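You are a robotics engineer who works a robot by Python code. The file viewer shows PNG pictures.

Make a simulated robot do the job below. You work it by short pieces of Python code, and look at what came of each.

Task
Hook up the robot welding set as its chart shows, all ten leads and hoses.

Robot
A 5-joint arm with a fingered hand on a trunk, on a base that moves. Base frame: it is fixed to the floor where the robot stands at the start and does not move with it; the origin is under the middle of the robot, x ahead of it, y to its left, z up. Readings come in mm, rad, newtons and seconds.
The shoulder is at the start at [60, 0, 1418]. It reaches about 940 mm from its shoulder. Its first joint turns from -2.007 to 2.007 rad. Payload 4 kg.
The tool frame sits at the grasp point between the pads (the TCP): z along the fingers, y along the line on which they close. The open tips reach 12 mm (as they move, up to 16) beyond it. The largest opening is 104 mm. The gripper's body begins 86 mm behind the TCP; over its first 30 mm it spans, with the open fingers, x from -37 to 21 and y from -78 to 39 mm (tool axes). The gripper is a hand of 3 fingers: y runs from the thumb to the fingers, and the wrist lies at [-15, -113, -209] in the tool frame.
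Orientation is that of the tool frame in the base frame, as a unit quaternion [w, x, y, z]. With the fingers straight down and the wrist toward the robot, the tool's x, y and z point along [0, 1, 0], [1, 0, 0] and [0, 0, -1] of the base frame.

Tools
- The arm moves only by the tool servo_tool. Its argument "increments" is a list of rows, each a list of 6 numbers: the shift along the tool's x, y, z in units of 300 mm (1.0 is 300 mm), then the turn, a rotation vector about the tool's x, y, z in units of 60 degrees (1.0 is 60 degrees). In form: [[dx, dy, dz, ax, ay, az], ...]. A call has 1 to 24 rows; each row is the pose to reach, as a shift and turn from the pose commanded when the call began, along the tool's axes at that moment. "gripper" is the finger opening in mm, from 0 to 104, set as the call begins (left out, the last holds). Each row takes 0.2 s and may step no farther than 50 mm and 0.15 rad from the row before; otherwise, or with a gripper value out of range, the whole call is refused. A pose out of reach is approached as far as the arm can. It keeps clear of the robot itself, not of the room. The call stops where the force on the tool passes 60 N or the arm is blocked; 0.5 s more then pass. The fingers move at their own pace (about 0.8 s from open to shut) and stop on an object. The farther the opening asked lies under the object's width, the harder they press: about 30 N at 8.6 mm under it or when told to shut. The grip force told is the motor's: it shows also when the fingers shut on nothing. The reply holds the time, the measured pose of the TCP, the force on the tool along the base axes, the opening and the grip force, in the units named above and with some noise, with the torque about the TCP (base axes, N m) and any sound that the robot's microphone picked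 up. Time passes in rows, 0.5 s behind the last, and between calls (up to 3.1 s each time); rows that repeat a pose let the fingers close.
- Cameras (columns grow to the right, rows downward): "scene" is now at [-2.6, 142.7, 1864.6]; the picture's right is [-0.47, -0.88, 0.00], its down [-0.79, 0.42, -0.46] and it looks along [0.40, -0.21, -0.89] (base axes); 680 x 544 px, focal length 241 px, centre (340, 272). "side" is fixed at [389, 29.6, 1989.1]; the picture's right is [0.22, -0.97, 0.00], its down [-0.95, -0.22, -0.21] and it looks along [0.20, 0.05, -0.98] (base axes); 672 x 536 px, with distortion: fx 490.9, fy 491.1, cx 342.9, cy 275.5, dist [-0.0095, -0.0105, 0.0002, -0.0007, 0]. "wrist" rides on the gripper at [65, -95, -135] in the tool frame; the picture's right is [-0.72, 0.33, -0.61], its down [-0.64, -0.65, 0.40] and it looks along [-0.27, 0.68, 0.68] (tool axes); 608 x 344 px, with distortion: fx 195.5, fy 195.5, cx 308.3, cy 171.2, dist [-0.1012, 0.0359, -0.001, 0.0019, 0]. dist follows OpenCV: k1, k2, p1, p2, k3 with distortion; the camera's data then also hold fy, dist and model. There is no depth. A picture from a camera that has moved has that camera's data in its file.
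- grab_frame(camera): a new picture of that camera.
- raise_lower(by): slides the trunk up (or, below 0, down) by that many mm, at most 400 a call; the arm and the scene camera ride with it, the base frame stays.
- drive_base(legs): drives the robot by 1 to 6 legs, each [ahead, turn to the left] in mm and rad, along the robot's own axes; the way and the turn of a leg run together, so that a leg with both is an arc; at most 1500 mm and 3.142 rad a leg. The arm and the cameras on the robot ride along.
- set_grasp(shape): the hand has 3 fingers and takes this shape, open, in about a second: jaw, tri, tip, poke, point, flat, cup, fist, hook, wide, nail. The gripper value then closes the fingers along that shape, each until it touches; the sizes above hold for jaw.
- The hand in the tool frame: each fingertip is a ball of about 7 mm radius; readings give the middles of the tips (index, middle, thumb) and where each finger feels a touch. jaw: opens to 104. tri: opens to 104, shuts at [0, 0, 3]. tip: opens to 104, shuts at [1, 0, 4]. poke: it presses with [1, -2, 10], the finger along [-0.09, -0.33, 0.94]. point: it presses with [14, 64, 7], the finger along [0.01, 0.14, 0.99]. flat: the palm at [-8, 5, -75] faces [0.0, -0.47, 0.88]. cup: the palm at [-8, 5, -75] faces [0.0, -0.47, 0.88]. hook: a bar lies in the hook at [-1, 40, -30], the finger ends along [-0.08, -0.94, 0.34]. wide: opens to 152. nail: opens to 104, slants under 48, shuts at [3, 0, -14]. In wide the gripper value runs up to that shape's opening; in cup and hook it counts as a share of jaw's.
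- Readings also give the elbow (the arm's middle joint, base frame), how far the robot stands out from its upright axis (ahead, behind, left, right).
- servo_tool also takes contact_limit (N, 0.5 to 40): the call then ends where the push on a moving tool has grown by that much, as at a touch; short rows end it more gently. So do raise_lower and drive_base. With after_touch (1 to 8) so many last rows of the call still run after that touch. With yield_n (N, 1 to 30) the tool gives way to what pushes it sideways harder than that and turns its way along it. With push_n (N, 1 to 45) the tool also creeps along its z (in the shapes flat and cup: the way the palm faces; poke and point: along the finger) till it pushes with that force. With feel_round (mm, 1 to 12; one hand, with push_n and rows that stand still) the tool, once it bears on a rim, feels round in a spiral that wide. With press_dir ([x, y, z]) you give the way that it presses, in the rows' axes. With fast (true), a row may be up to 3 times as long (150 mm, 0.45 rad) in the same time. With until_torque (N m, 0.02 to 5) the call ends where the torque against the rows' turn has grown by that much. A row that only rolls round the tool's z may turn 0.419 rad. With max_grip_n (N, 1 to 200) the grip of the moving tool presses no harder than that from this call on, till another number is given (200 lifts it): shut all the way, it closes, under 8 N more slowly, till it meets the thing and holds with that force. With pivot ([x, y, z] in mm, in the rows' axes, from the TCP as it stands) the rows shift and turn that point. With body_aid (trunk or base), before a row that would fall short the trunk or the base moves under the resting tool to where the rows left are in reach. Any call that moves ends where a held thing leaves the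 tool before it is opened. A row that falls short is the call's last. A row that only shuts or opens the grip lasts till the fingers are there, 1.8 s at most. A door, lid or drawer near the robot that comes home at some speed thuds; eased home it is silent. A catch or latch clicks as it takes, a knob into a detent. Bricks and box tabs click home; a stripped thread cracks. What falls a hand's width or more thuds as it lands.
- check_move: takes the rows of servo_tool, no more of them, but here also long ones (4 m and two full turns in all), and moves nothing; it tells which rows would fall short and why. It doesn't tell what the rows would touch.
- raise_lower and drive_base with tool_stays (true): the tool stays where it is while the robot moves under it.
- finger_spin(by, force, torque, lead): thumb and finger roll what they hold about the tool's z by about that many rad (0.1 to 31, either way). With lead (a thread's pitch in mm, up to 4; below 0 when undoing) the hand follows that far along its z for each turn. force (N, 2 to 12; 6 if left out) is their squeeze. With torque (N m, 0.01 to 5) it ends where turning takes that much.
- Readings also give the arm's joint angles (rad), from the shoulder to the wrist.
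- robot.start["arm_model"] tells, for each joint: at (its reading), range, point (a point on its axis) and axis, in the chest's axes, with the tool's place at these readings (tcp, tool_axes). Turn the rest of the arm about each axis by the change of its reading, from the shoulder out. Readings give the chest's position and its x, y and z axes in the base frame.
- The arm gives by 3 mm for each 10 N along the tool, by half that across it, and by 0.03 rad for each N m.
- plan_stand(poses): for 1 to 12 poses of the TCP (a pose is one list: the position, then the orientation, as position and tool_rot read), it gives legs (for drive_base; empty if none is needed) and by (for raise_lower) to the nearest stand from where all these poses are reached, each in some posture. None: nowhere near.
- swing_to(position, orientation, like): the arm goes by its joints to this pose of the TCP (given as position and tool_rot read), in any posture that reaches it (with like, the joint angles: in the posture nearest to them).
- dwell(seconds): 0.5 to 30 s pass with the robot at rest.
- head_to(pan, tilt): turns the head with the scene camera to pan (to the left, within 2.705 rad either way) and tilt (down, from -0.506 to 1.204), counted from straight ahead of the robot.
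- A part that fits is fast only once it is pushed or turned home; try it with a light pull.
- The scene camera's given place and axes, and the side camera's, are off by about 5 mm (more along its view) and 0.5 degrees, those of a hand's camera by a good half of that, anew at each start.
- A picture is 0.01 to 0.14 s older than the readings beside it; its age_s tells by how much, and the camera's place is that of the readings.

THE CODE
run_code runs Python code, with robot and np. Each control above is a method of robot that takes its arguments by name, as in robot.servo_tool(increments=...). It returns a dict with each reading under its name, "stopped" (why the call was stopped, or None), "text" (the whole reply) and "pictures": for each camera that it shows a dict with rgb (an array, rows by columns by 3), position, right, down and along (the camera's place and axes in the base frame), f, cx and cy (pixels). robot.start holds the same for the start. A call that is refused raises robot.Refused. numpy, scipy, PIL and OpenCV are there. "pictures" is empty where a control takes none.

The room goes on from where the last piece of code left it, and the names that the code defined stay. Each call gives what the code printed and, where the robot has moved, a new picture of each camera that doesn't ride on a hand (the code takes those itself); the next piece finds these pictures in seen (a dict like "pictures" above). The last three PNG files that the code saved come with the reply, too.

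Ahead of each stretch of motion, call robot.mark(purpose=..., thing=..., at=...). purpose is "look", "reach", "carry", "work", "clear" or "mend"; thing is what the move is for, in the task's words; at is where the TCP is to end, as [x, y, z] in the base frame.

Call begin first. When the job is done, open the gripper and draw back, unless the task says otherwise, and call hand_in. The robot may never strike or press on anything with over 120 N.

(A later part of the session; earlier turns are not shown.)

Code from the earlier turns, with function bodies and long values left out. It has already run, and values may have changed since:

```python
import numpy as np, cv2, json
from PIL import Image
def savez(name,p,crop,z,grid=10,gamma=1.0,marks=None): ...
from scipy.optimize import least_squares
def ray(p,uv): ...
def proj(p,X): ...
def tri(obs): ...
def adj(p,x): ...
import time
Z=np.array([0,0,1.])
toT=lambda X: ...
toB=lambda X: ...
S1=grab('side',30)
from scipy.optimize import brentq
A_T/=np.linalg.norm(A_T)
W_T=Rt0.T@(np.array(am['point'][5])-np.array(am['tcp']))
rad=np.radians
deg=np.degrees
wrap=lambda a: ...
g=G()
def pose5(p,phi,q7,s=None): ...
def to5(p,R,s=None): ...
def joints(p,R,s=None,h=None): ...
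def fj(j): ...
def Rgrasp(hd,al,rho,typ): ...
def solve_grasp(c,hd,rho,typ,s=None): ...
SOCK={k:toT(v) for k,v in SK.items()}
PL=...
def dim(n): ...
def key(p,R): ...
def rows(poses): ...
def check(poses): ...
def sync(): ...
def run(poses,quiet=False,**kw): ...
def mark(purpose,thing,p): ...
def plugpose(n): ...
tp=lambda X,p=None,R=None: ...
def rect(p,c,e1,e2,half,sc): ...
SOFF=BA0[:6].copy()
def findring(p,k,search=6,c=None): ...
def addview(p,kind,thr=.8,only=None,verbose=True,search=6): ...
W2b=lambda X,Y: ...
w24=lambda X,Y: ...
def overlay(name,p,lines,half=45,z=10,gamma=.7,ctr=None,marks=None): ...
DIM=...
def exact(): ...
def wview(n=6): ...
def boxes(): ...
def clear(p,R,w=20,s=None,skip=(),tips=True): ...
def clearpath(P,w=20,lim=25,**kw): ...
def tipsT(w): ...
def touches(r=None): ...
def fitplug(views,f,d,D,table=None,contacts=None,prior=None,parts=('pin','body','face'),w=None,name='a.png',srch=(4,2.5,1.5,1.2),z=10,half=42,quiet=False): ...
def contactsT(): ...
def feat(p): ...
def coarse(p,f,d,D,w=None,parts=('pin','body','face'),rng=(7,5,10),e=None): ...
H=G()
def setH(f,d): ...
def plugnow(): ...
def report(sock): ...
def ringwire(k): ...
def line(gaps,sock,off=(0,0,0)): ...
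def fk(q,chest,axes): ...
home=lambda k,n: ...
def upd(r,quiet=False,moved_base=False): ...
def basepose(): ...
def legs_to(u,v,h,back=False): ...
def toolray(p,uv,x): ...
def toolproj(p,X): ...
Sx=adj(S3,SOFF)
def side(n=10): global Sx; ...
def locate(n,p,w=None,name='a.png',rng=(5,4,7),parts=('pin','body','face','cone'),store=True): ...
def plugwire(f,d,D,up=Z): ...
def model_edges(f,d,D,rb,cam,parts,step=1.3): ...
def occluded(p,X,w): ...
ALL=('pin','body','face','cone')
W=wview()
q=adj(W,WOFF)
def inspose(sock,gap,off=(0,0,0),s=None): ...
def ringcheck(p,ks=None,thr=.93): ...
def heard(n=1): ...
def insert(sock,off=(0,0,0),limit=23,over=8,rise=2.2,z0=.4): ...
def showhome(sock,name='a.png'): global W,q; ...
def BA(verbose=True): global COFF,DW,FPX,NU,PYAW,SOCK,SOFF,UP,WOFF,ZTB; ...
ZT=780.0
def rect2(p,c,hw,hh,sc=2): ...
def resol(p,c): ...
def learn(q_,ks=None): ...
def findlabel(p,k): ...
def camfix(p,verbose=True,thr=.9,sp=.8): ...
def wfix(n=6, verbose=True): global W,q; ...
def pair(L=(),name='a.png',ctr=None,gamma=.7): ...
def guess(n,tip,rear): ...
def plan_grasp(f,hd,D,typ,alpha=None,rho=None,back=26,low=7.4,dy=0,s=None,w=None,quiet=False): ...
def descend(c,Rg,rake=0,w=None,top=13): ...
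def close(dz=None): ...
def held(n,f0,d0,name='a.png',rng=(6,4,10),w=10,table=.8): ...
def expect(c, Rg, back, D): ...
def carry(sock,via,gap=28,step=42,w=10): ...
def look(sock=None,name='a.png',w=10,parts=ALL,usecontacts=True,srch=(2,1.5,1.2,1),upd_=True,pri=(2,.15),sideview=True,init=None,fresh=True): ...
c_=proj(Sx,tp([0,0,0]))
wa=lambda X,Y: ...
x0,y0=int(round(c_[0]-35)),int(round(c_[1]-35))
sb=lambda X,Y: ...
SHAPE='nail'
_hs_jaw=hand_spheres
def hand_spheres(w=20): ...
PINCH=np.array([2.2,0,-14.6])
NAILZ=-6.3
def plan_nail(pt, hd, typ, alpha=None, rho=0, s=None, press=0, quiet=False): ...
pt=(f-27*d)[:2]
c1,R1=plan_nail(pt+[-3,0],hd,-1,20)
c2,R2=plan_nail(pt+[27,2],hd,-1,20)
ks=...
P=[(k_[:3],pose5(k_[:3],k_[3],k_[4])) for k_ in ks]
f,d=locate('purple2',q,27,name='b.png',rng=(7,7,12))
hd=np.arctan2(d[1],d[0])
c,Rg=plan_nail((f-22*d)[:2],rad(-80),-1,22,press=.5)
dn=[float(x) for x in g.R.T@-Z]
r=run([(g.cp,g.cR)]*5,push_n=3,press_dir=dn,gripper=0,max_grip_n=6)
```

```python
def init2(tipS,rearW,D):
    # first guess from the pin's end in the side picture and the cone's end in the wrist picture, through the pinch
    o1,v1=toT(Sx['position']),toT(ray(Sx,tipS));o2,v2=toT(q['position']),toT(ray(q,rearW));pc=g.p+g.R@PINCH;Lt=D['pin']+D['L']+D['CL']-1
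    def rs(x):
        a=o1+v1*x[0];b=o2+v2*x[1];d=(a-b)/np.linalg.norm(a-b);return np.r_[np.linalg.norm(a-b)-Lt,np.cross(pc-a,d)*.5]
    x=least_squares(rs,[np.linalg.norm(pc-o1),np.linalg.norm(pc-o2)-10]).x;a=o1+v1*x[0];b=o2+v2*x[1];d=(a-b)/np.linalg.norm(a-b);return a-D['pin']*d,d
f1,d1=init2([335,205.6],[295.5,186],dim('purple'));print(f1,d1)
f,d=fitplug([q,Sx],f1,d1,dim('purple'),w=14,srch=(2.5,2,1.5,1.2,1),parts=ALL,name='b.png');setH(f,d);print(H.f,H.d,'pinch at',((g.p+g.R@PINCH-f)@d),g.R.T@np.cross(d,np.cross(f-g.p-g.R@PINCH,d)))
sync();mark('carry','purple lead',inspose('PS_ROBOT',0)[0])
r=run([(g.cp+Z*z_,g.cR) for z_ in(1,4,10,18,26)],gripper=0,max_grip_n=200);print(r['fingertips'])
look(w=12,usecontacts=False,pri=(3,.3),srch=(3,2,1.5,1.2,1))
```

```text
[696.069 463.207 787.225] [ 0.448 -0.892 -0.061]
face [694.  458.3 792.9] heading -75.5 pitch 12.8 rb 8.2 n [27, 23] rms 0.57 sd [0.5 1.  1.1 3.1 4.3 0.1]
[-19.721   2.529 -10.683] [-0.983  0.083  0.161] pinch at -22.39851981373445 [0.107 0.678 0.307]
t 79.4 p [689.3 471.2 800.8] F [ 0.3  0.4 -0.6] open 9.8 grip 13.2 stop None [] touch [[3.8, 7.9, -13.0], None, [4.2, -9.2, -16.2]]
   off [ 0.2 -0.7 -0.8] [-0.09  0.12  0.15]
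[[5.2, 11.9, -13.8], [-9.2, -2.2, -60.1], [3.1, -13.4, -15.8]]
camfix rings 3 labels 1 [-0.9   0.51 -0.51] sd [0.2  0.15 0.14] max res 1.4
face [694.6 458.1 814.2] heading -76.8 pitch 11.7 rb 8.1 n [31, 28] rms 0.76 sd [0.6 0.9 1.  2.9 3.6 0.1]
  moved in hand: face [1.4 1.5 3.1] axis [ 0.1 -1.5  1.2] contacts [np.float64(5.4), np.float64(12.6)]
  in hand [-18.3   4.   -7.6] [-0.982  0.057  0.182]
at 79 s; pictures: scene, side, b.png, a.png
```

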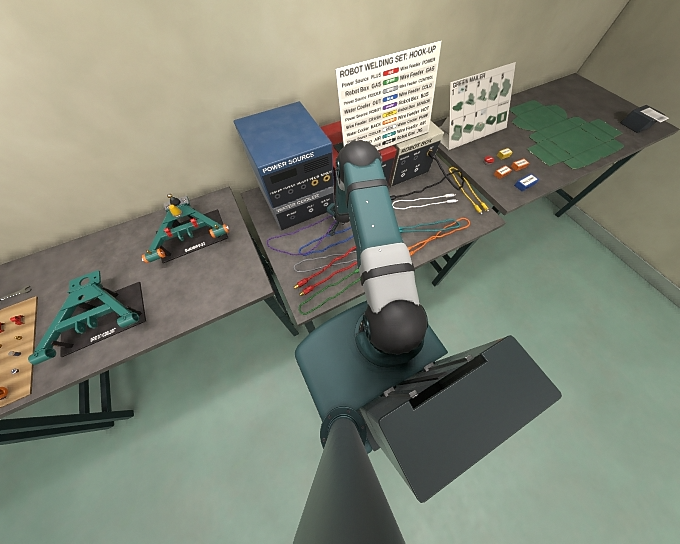

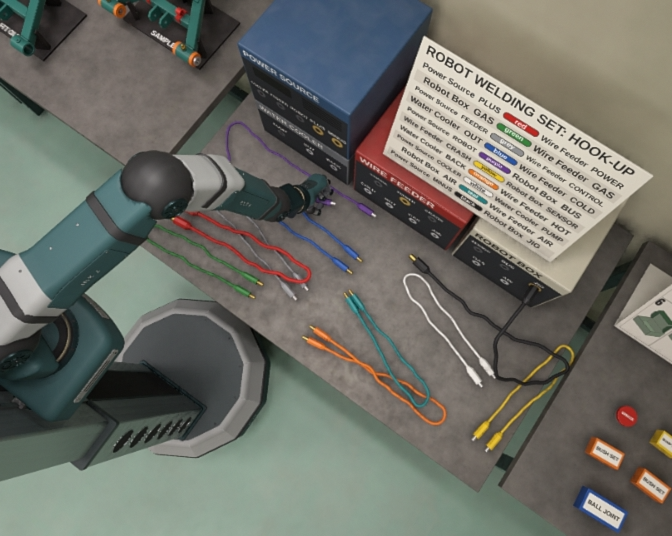

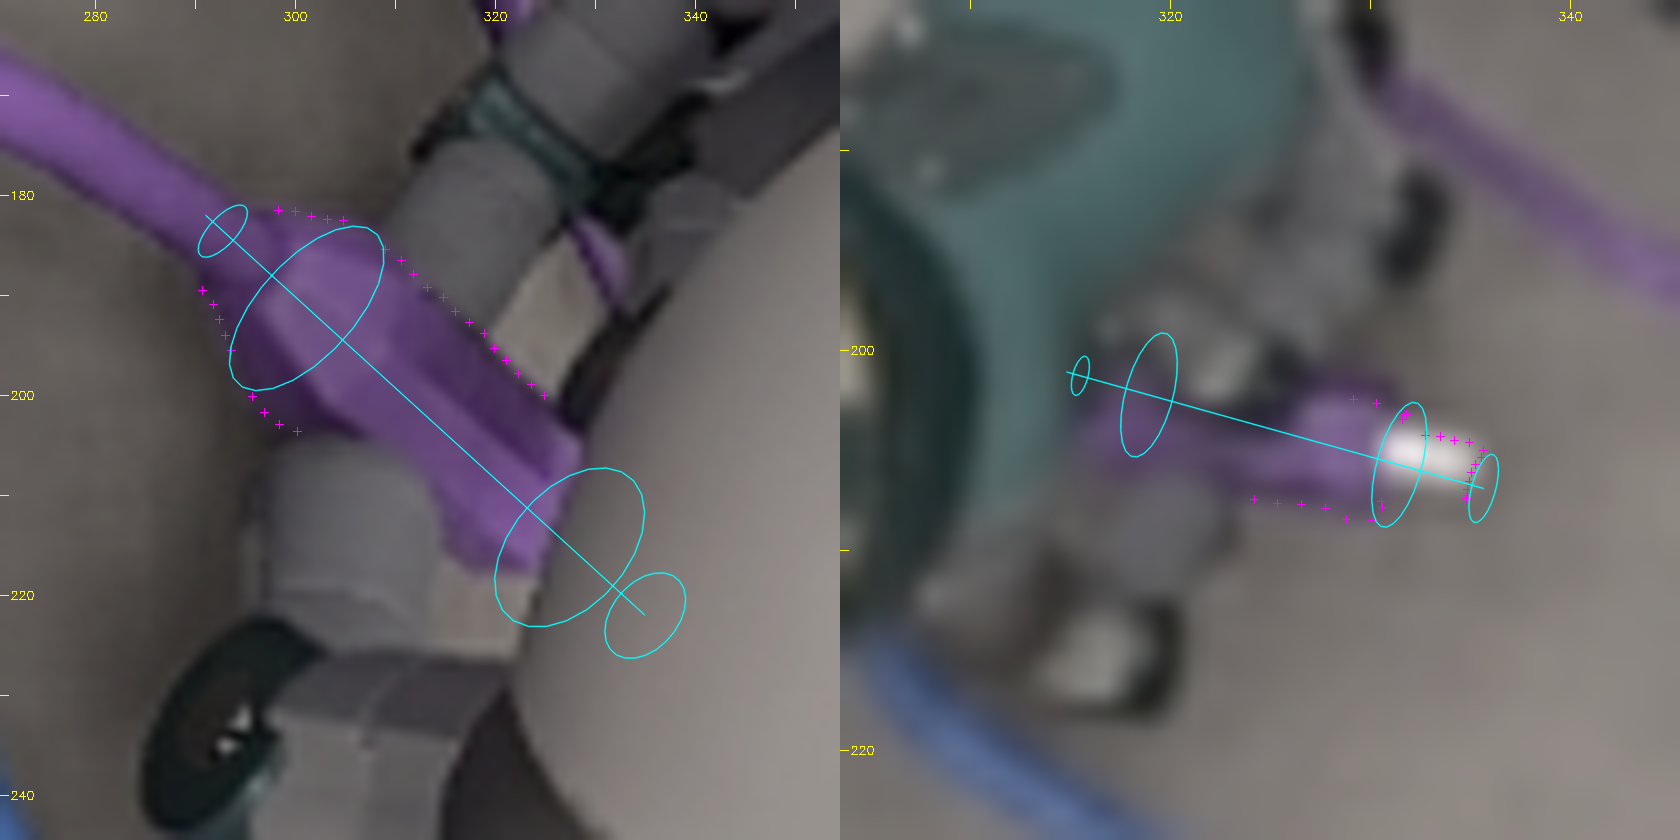

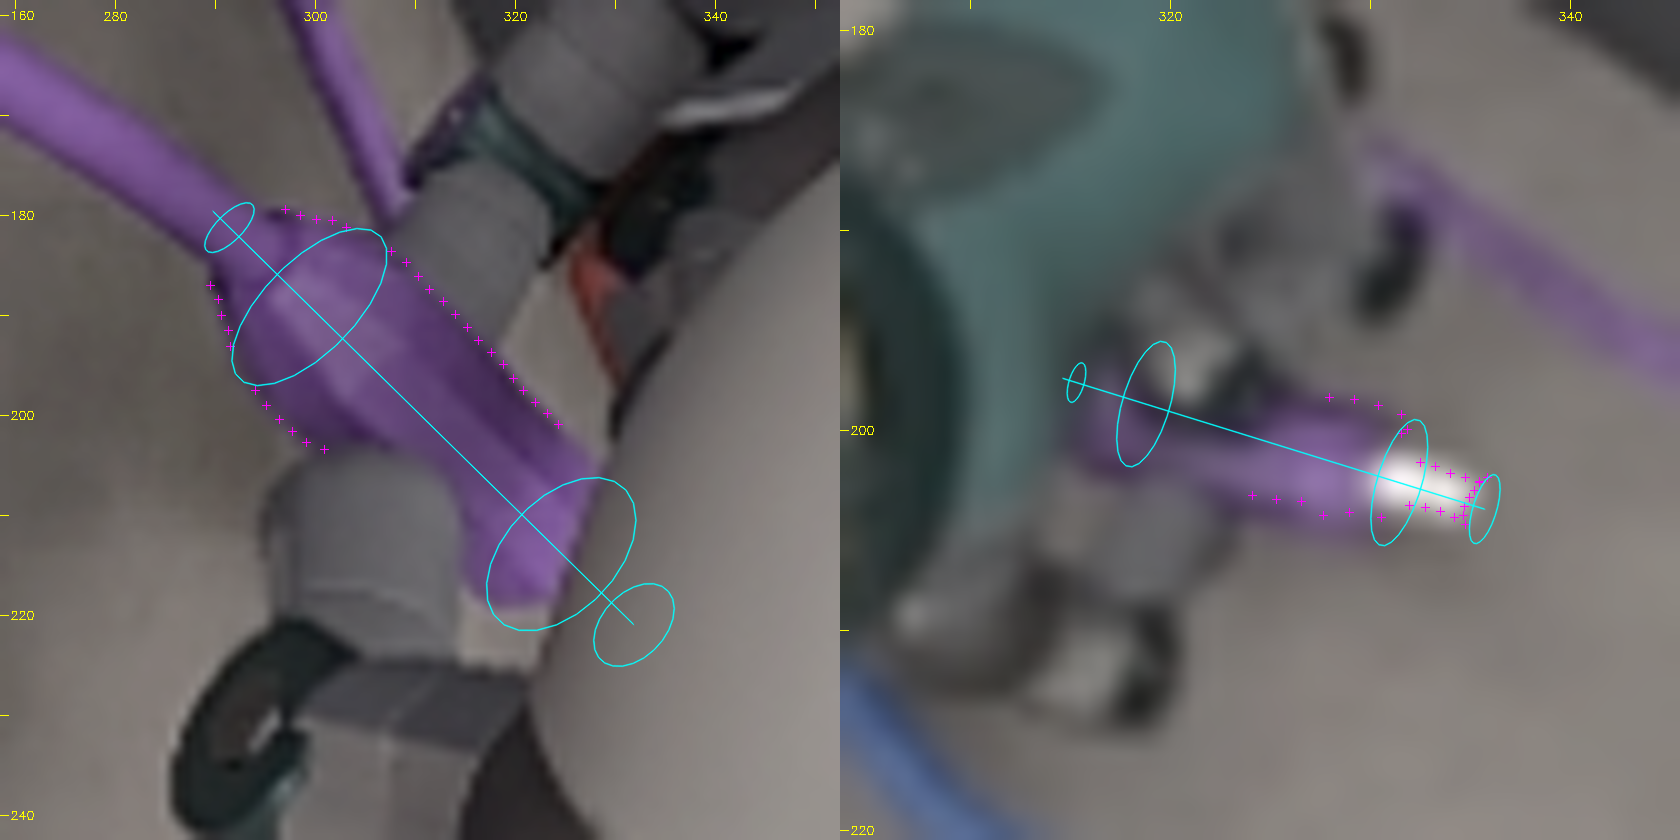

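```python
from scipy.optimize import minimize
def chroma(I):
    I=I+6.;return np.log(I)-np.log(I).mean(-1,keepdims=True)
COL={}
def learncol(n,p,f,d):
    uv=proj(p,toB([f-t*d for t in np.linspace(8,30,12)]));I=cv2.remap(p['fl'].astype(np.float32),uv[:,:1].astype(np.float32),uv[:,1:].astype(np.float32),cv2.INTER_LINEAR)[:,0]
    return np.median(chroma(I),0)
def colmask(p,n):
    col=COL[n.rstrip('12')];I=p['fl'].astype(np.float32);C=chroma(I);u=col/np.linalg.norm(col);a=C@u;b=np.linalg.norm(C-a[...,None]*u,axis=2)
    return np.clip((a/np.linalg.norm(col)-.22)/.4,0,1)*np.clip(1.6-b/np.maximum(a,.05)/.55,0,1)
S0x=adj(S1,SOFF)
for n,pl in {'purple':(700.5,364.3,-91.3),'blue':(581,330,-91.5),'green':(425,495,-85),'teal':(536,280.5,70),'orange':(412,307,91),'yellow':(425,-151,177),'red':(470,778,98)}.items():
    COL[n]=learncol(n,S0x,np.array([pl[0],pl[1],ZT+8]),np.array([np.cos(rad(pl[2])),np.sin(rad(pl[2])),0]))
def sdf_img(p,f,d,D,PX,cab=22):
    # signed pixel distance to the outline of body, cone and first bit of cable
    cam=toT(p['position']);w=f-cam;n=w-(w@d)*d;n/=np.linalg.norm(n);e=np.cross(d,n);a=np.linspace(0,2*np.pi,16,endpoint=False);ci=np.outer(np.cos(a),e)+np.outer(np.sin(a),n)
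    out=[]
    for P3 in(np.vstack([f+ci*D['rb']*.985,f-D['L']*d+ci*D['rb']*.985,f-(D['L']+8.2)*d+ci*(D['cr']+1.1)]),np.vstack([f-44*d+ci*D['cr'],f-(44+cab)*d+ci*D['cr']])):
        uv=proj(p,toB(P3)).astype(np.float32);hull=uv[cv2.convexHull(uv,returnPoints=False)[:,0]].astype(float);ed=np.roll(hull,-1,0)-hull;nn=np.c_[ed[:,1],-ed[:,0]];nn/=np.linalg.norm(nn,axis=1)[:,None]+1e-9
        if (nn*(hull-hull.mean(0))).sum()<0:nn=-nn
        out.append((PX@nn.T-(nn*hull).sum(1)).max(1))
    return np.minimum(*out)
def regionfit(views,n,f,d,w,contacts=None,prior=None,table=None,starts=7):
    D=dim(n);data=[];rng_=np.random.default_rng(0)
    for p in views:
        cam=toT(p['position']);ends=proj(p,toB([f+3*d,f-52*d]));sc=p['f']/np.linalg.norm(f-cam);m=15*sc
        lo=np.maximum(ends.min(0)-m,0).astype(int);hi=np.minimum(ends.max(0)+m,[p['fl'].shape[1]-1,p['fl'].shape[0]-1]).astype(int)
        X,Y=np.meshgrid(np.arange(lo[0],hi[0]+1),np.arange(lo[1],hi[1]+1));PX=np.c_[X.ravel(),Y.ravel()].astype(float)
        ab=ends[1]-ends[0];t=np.clip((PX-ends[0])@ab/(ab@ab),-.25,1);keep=(np.linalg.norm(PX-ends[0]-t[:,None]*ab,axis=1)<m)&((PX-ends[0])@ab/(ab@ab)<1.05);PX=PX[keep]
        M=colmask(p,n)[PX[:,1].astype(int),PX[:,0].astype(int)];v=toT(ray(p,PX));Xs=cam+v*(np.linalg.norm(f-20*d-cam)-5)
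        oc=occluded(p,Xs,w);pin=np.linalg.norm(PX-proj(p,toB(f+D['pin']*.4*d)),axis=1)<D['pr']*1.5*sc
        data.append((p,PX,M,np.where(oc|pin,0.02,.75),1/sc))
    e1=np.cross(d,Z);e1/=np.linalg.norm(e1);e2=np.cross(e1,d);c0=f-20*d
    def un(x):
        dd=d+(x[3]*e1+x[4]*e2)/25;dd/=np.linalg.norm(dd);return c0+x[:3]+20*dd,dd
    def rs(x,soft):
        ff,dd=un(x);r=[]
        for p,PX,M,wm,mm in data:
            ins=1/(1+np.exp(np.clip(sdf_img(p,ff,dd,D,PX)/soft,-30,30)));e=ins-M;r.append(np.where(e>0,e*np.sqrt(wm),e)*1.6)
        if contacts is not None:r.append([(np.linalg.norm(np.cross(c_-ff,dd))-D['r']*1.05)/.6 for c_ in contacts])
        if table:r.append([((ff-t*dd)[2]-ZT-D['r'])/table for t in(0,36)])
        if prior is not None:r.append(prior(ff,dd))
        r.append(x/15);return np.concatenate(r)
    best=None
    for i in range(starts):
        x0=rng_.normal(0,2.5,5)*(i>0);o=least_squares(rs,x0,args=(1.,),diff_step=None,max_nfev=15);o=least_squares(rs,o.x,args=(.4,),max_nfev=15)
        if best is None or o.cost<best.cost:best=o
    ff,dd=un(best.x);print('region: face',ff.round(1),'heading %.1f pitch %.1f cost %.1f'%(deg(np.arctan2(dd[1],dd[0])),deg(np.arcsin(dd[2])),best.cost));return ff,dd
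t0=time.time();f,d=regionfit([q,Sx],'purple',*plugnow(),10,contacts=contactsT(),starts=3);print(time.time()-t0)
setH(f,d);print(H.f,H.d,[np.linalg.norm(np.cross(c_-f,d)).round(1) for c_ in contactsT()]);pair(plugwire(f,d,dim('purple')),'a.png')
f2,d2=fitplug([q,Sx],f,d,dim('purple'),contacts=contactsT(),w=10,srch=(1.2,1,1),parts=ALL,name='b.png')
```

```text
region: face [693.5 458.6 817.5] heading -71.7 pitch 9.5 cost 144.2
0.4835777282714844
[-18.993   2.997 -10.896] [-0.966  0.144  0.216] [np.float64(8.6), np.float64(8.6)]
face [693.2 458.9 814.4] heading -74.7 pitch 7.7 rb 8.2 n [26, 25] rms 0.71 sd [0.5 0.8 1.  2.3 3.1 0.1]
at 79 s; pictures: a.png, b.png
```

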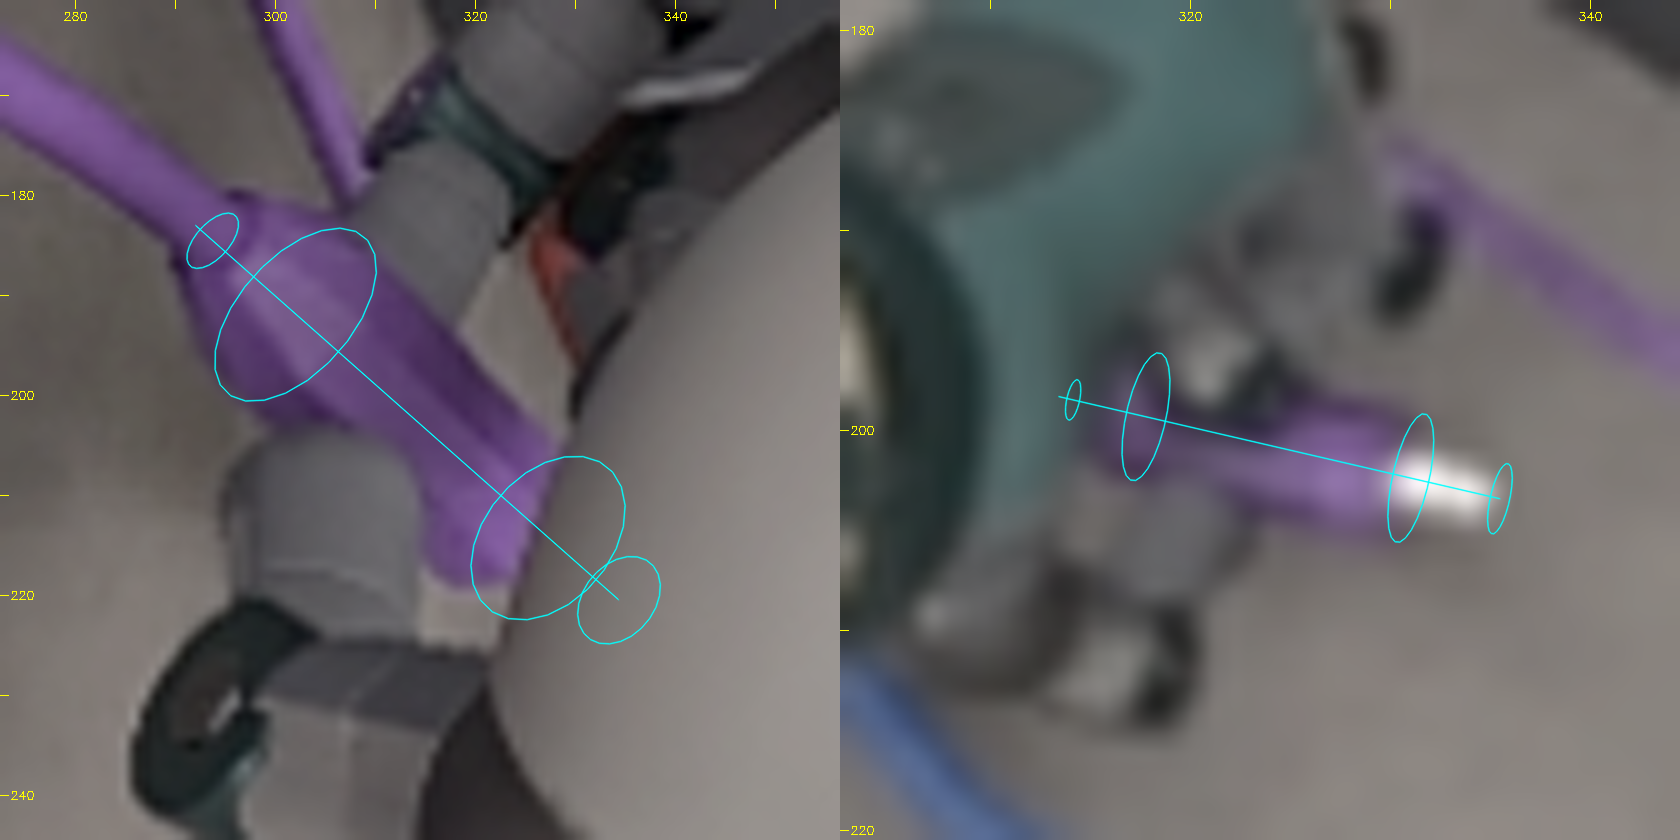

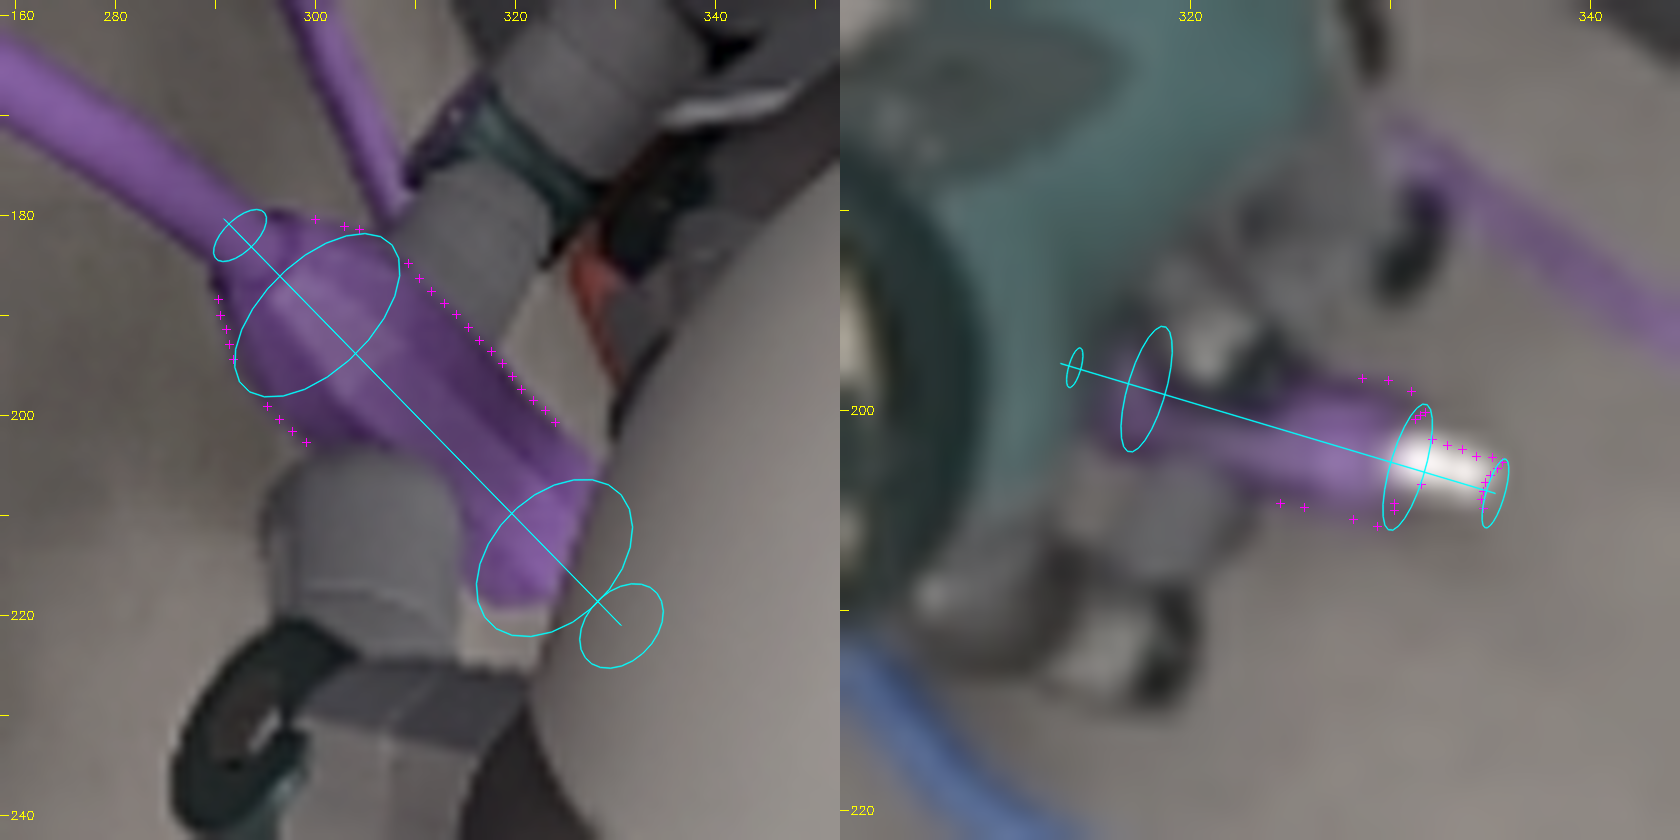

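```python
H.f=np.array([-17.,4.,-9.]);H.d=np.array([-.94,.2,.27]);H.d/=np.linalg.norm(H.d);pair(plugwire(*plugnow(),dim('purple')),'b.png')
P=carry('PS_ROBOT',[(-8,3,35),(665,540,930,.6)],gap=28)
r=run(P);print(r['fingertips'])
wfix();side();pair(plugwire(*plugnow(),dim('purple')),'a.png');pair((),'c.png')
```

```text
14 final D586 r585 radial-3 j1 -4 j2 0.94 j4 1.36 j6 0.49 roll-93 pitch70 {'PS': (-1.1, 11, 0)} way {} every row is in reach

t 82.7 p [725.2 581.6 974.6] F [ 0.1 -0.1 -0.3] open 9.8 grip 13.4 stop None [] touch [[2.4, 7.1, -14.4], None, [3.8, -9.0, -15.3]]
   off [ 0.6 -3.5  0.6] [-0.23 -0.15  0.29]
[[3.0, 11.3, -13.7], [-8.8, -1.9, -59.1], [2.3, -14.4, -14.8]]
camfix rings 5 labels 5 [ 1.48 -2.07  0.54] sd [0.19 0.28 0.21] max res 0.7
at 83 s; pictures: scene, side, b.png, a.png, c.png
```

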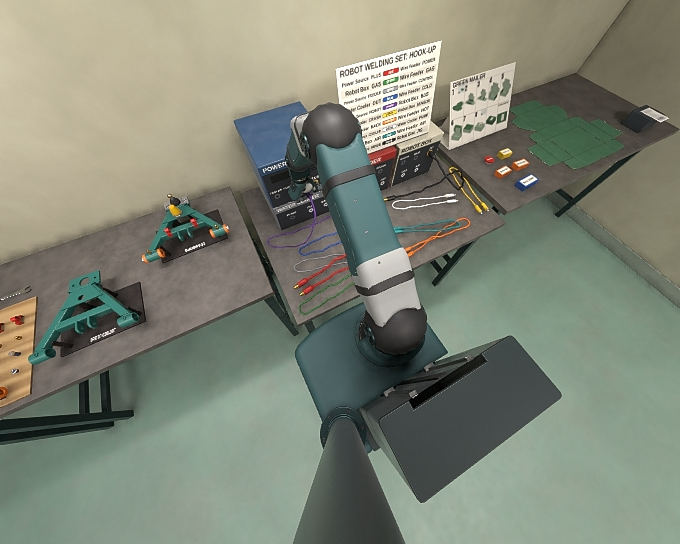

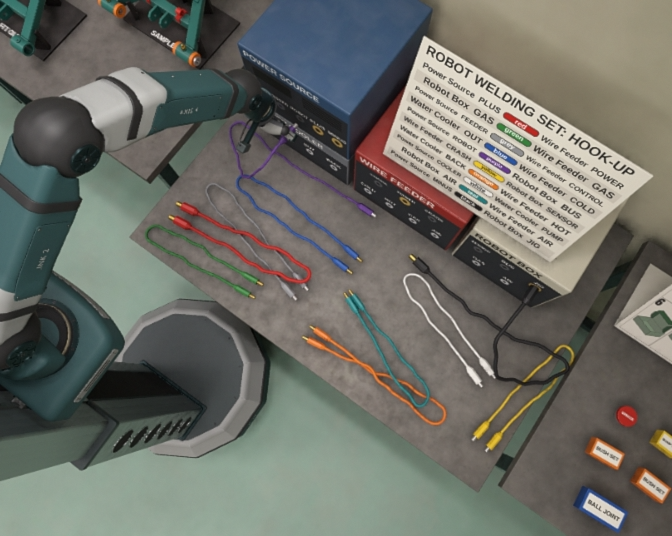

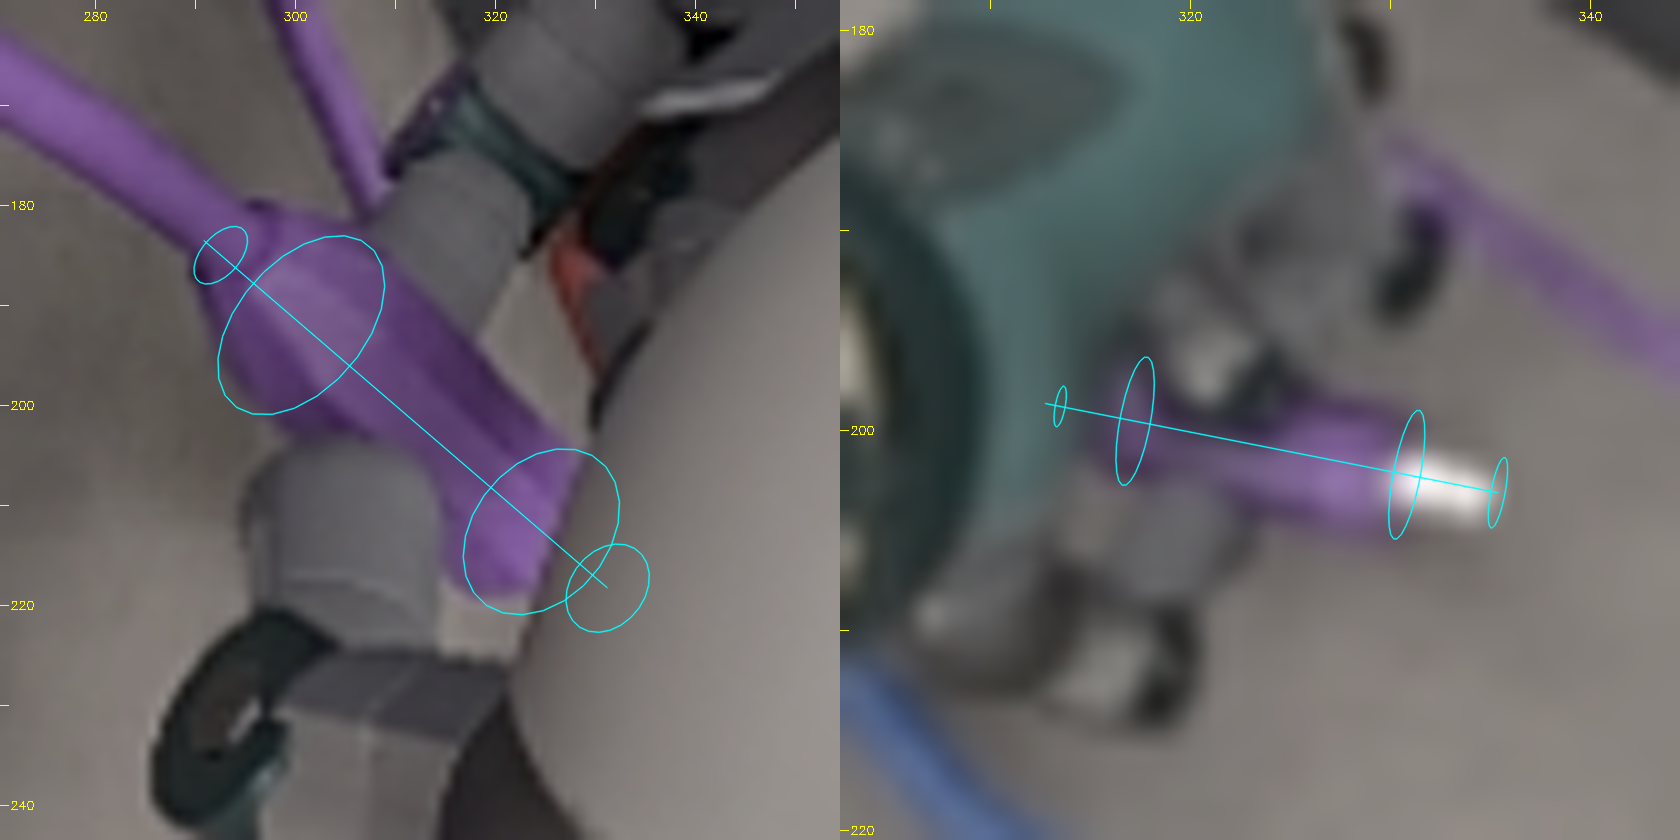

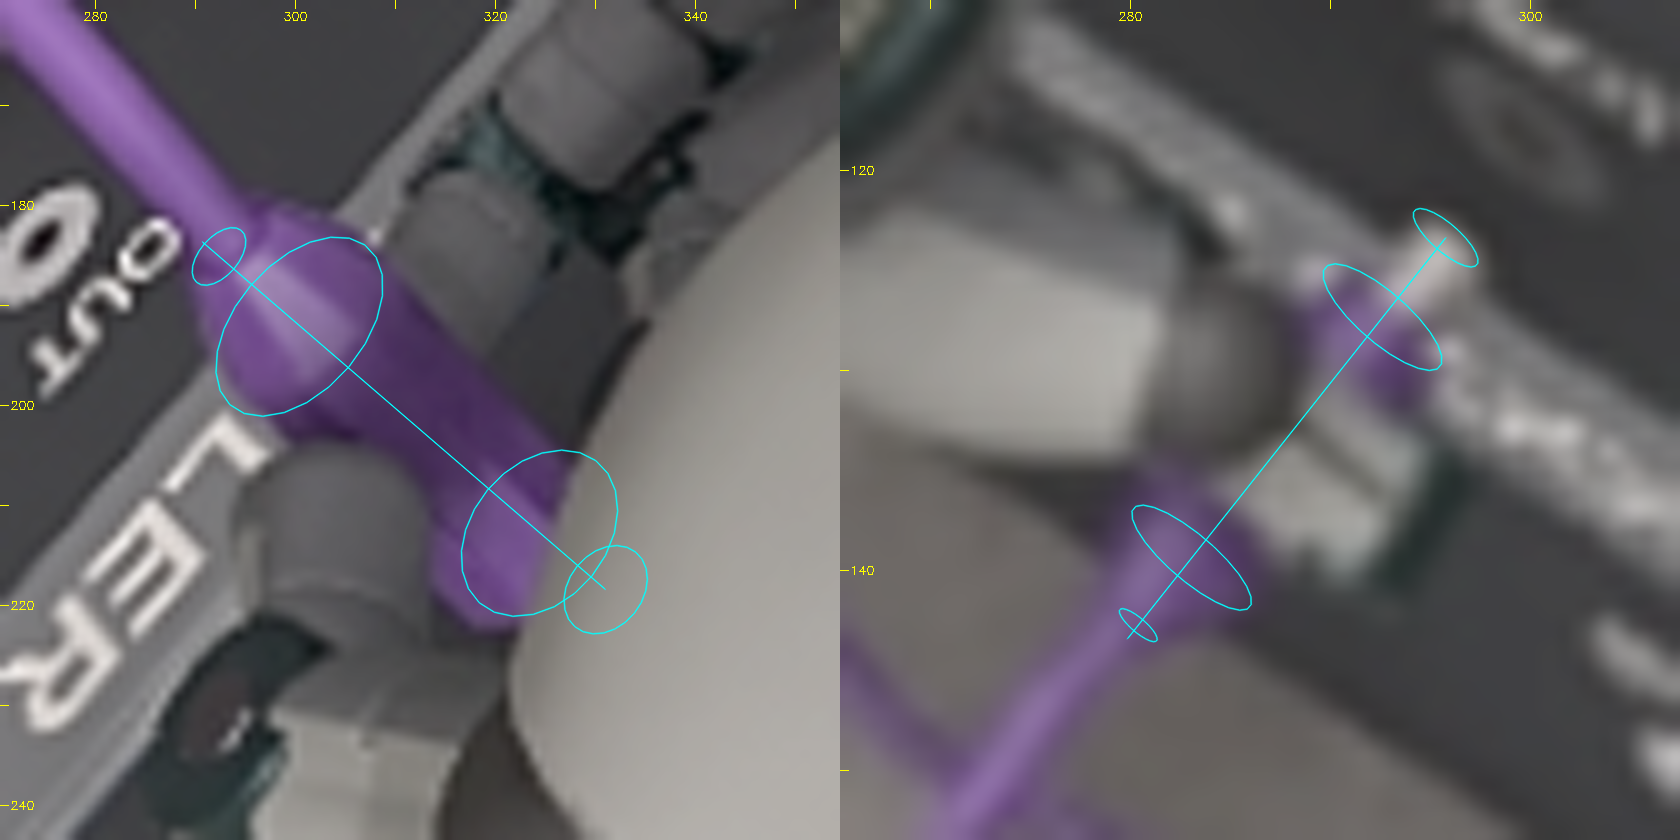

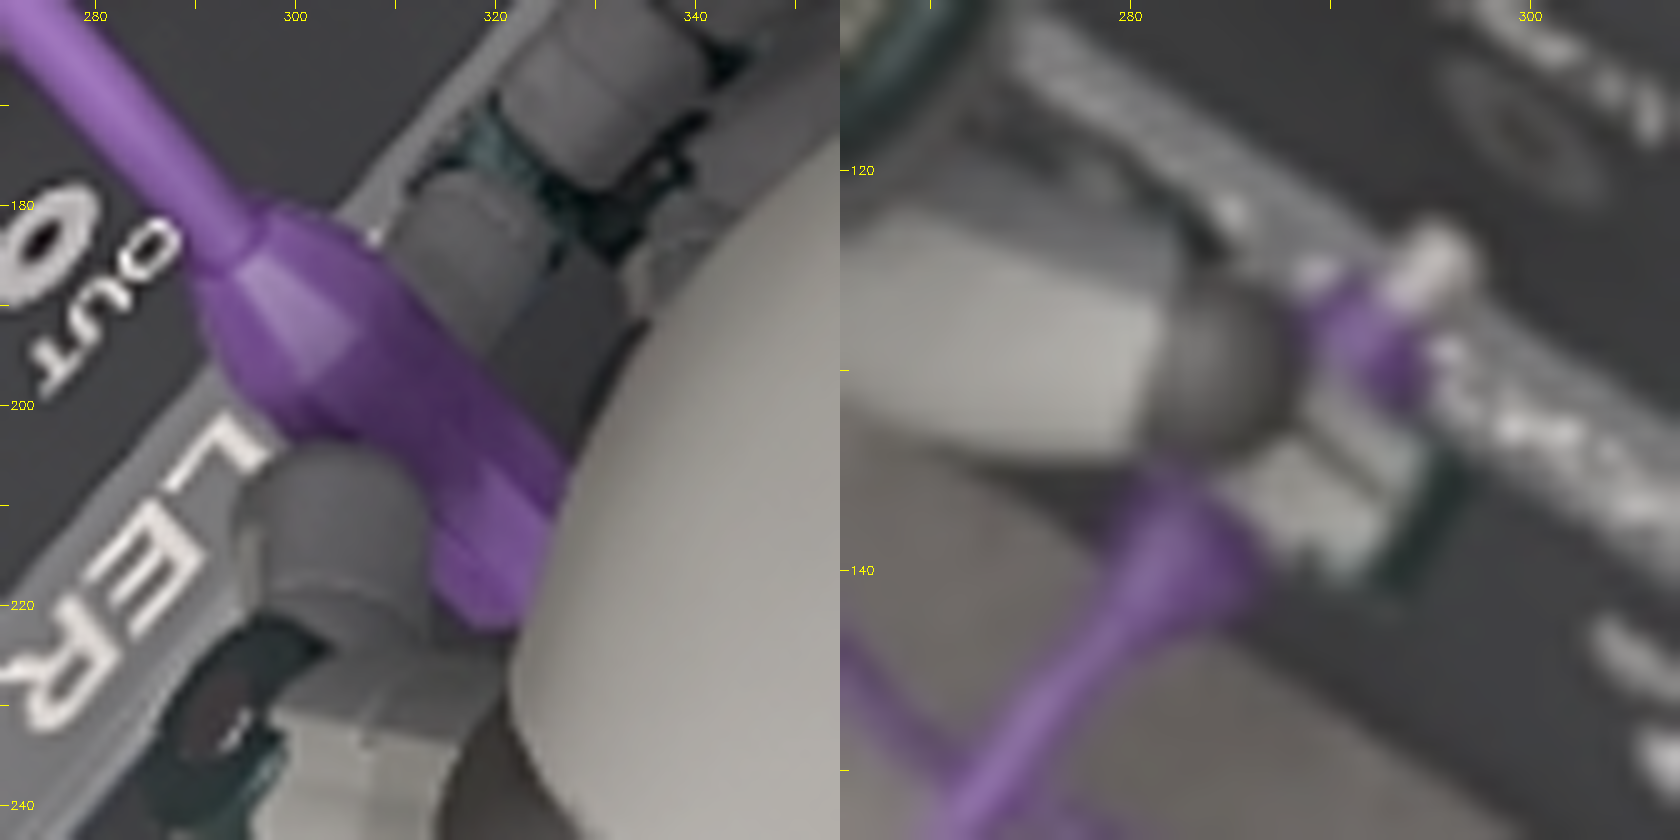

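```python
def hullpts(p,f,d,D,part='body',ru=1.):
    cam=toT(p['position']);w=f-cam;n=w-(w@d)*d;n/=np.linalg.norm(n);e=np.cross(d,n);a=np.linspace(0,2*np.pi,24,endpoint=False);ci=np.outer(np.cos(a),e)+np.outer(np.sin(a),n)
    P3=np.vstack([f+ci*D['rb']*ru,f-D['L']*d+ci*D['rb']*ru,f-(D['L']+D['CE'])*d+ci*D['ce']]) if part=='body' else np.vstack([f+ci*D['pr'],f+D['pin']*d+ci*D['pr']])
    uv=proj(p,toB(P3));i=cv2.convexHull(uv.astype(np.float32),returnPoints=False)[:,0];return uv[i],P3[i]
def sdf(hull,PX):
    ed=np.roll(hull,-1,0)-hull;nn=np.c_[ed[:,1],-ed[:,0]];nn/=np.linalg.norm(nn,axis=1)[:,None]+1e-9
    if (nn*(hull-hull.mean(0))).sum()<0:nn=-nn
    return (PX@nn.T-(nn*hull).sum(1)).max(1)
DIM['d'].update(CE=8.5,ce=3.7);DIM['h'].update(CE=8.5,ce=4.0);DIM['p'].update(CE=9,ce=5.)
def outline(f,d,n=None,name='a.png',extra=(),gamma=.7):
    D=dim(n or H.n);ims=[]
    for p,hh,zz in((q,42,10),(Sx,21,20)):
        L=[np.vstack([X,X[:1]]) for X in(hullpts(p,f,d,D)[1],hullpts(p,f,d,D,'pin')[1])]+list(extra)
        ims.append(overlay(None,p,L,half=hh,z=zz,ctr=proj(p,toB(f-12*d)),gamma=gamma))
    Hh=max(i.shape[0] for i in ims);Image.fromarray(np.hstack([np.pad(i,((0,Hh-i.shape[0]),(0,0),(0,0))) for i in ims])).save(name)
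def regionfit(views,n,f,d,w,contacts=None,prior=None,table=None,starts=4,picks=(),quiet=False):
    D=dim(n);rng_=np.random.default_rng(0)
    for it in range(2):
        data=[]
        for p in views:
            cam=toT(p['position']);ends=proj(p,toB([f,f-40*d]));sc=p['f']/np.linalg.norm(f-cam);m=(D['r']+(7 if it==0 else 4))*sc
            lo=np.maximum(ends.min(0)-m,0).astype(int);hi=np.minimum(ends.max(0)+m,[p['fl'].shape[1]-1,p['fl'].shape[0]-1]).astype(int)
            X,Y=np.meshgrid(np.arange(lo[0],hi[0]+1),np.arange(lo[1],hi[1]+1));PX=np.c_[X.ravel(),Y.ravel()].astype(float)
            keep=sdf(hullpts(p,f,d,D)[0],PX)<(7 if it==0 else 3.5)*sc
            cb=proj(p,toB([f-42*d,f-70*d]));ab=cb[1]-cb[0];t=np.clip((PX-cb[0])@ab/(ab@ab),0,1);keep&=np.linalg.norm(PX-cb[0]-t[:,None]*ab,axis=1)>(D['ce']+(2.5 if it==0 else 1.5)+4*t)*sc
            PX=PX[keep];M=colmask(p,n)[PX[:,1].astype(int),PX[:,0].astype(int)];v=toT(ray(p,PX));Xs=cam+v*(np.linalg.norm(f-20*d-cam)-9)
            oc=occluded(p,Xs,w);pin=sdf(hullpts(p,f,d,D,'pin')[0],PX)<1.5
            data.append((p,PX,M,np.where(pin,0.,np.where(oc,.06,.8))))
        e1=np.cross(d,Z);e1/=np.linalg.norm(e1);e2=np.cross(e1,d);c0=f-20*d;d0=d
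        def un(x):
            dd=d0+(x[3]*e1+x[4]*e2)/25;dd/=np.linalg.norm(dd);return c0+x[:3]+20*dd,dd
        def rs(x,soft):
            ff,dd=un(x);r=[]
            for p,PX,M,wm in data:
                ins=1/(1+np.exp(np.clip(sdf(hullpts(p,ff,dd,D)[0],PX)/soft,-30,30)));e=ins-M;r.append(np.where(e>0,e*np.sqrt(wm),e)*(1.5 if 'tp' in p else 2.))
            for p,t,uv,sg in picks:r.append((proj(p,toB(ff+t*dd))-uv)/sg)
            if contacts is not None:r.append([(np.linalg.norm(np.cross(c_-ff,dd))-D['r']*1.05)/.6 for c_ in contacts])
            if table:r.append([((ff-t*dd)[2]-ZT-D['r'])/table for t in(0,36)])
            if prior is not None:r.append(prior(ff,dd))
            r.append(x/15);return np.concatenate(r)
        best=None
        for i in range(starts if it==0 else 1):
            x0=rng_.normal(0,2.,5)*(i>0);o=least_squares(rs,x0,args=(.8,),max_nfev=15);o=least_squares(rs,o.x,args=(.35,),max_nfev=20)
            if best is None or o.cost<best.cost:best=o
        f,d=un(best.x)
    if not quiet:print('region: face',f.round(1),'heading %.1f pitch %.1f cost %.1f'%(deg(np.arctan2(d[1],d[0])),deg(np.arcsin(d[2])),best.cost),'contacts',[np.linalg.norm(np.cross(c_-f,d)).round(1) for c_ in contactsT()])
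    return f,d
f,d=regionfit([q,Sx],'purple',*plugnow(),10,contacts=contactsT());outline(f,d,name='a.png');print(f+12*d-SOCK['PS_ROBOT'])
f3,d3=regionfit([q],'purple',f,d,10,contacts=contactsT());print(f3+12*d3-SOCK['PS_ROBOT'])
f4,d4=regionfit([q,Sx],'purple',f,d,10);print(f4+12*d4-SOCK['PS_ROBOT'])
f2,d2=fitplug([q,Sx],f,d,dim('purple'),contacts=contactsT(),w=10,srch=(1.2,1,1),parts=ALL,name=None);print(f2+12*d2-SOCK['PS_ROBOT']);outline(f2,d2,name='b.png')
m=colmask(q,'purple');savez('c.png',np.repeat((m*255).astype(np.uint8)[...,None],3,2),(270,160,350,240),8)
```

```text
region: face [736.8 591.  988.8] heading -5.0 pitch 10.8 cost 57.4 contacts [np.float64(8.2), np.float64(7.9)]
[-18.5    -3.97    6.965]
region: face [733.2 590.7 997.5] heading -7.4 pitch 38.9 cost 38.6 contacts [np.float64(7.9), np.float64(7.9)]
[-24.53   -4.453  20.91 ]
region: face [736.4 590.9 989.1] heading -5.1 pitch 10.3 cost 56.7 contacts [np.float64(8.7), np.float64(7.5)]
[-18.793  -4.036   7.203]
face [737.8 590.8 987. ] heading -5.1 pitch 8.2 rb 8.0 n [31, 36] rms 0.55 sd [0.4 0.3 1.1 0.7 2.2 0.1]
[-17.334  -4.175   4.594]
at 83 s; pictures: a.png, b.png, c.png
```

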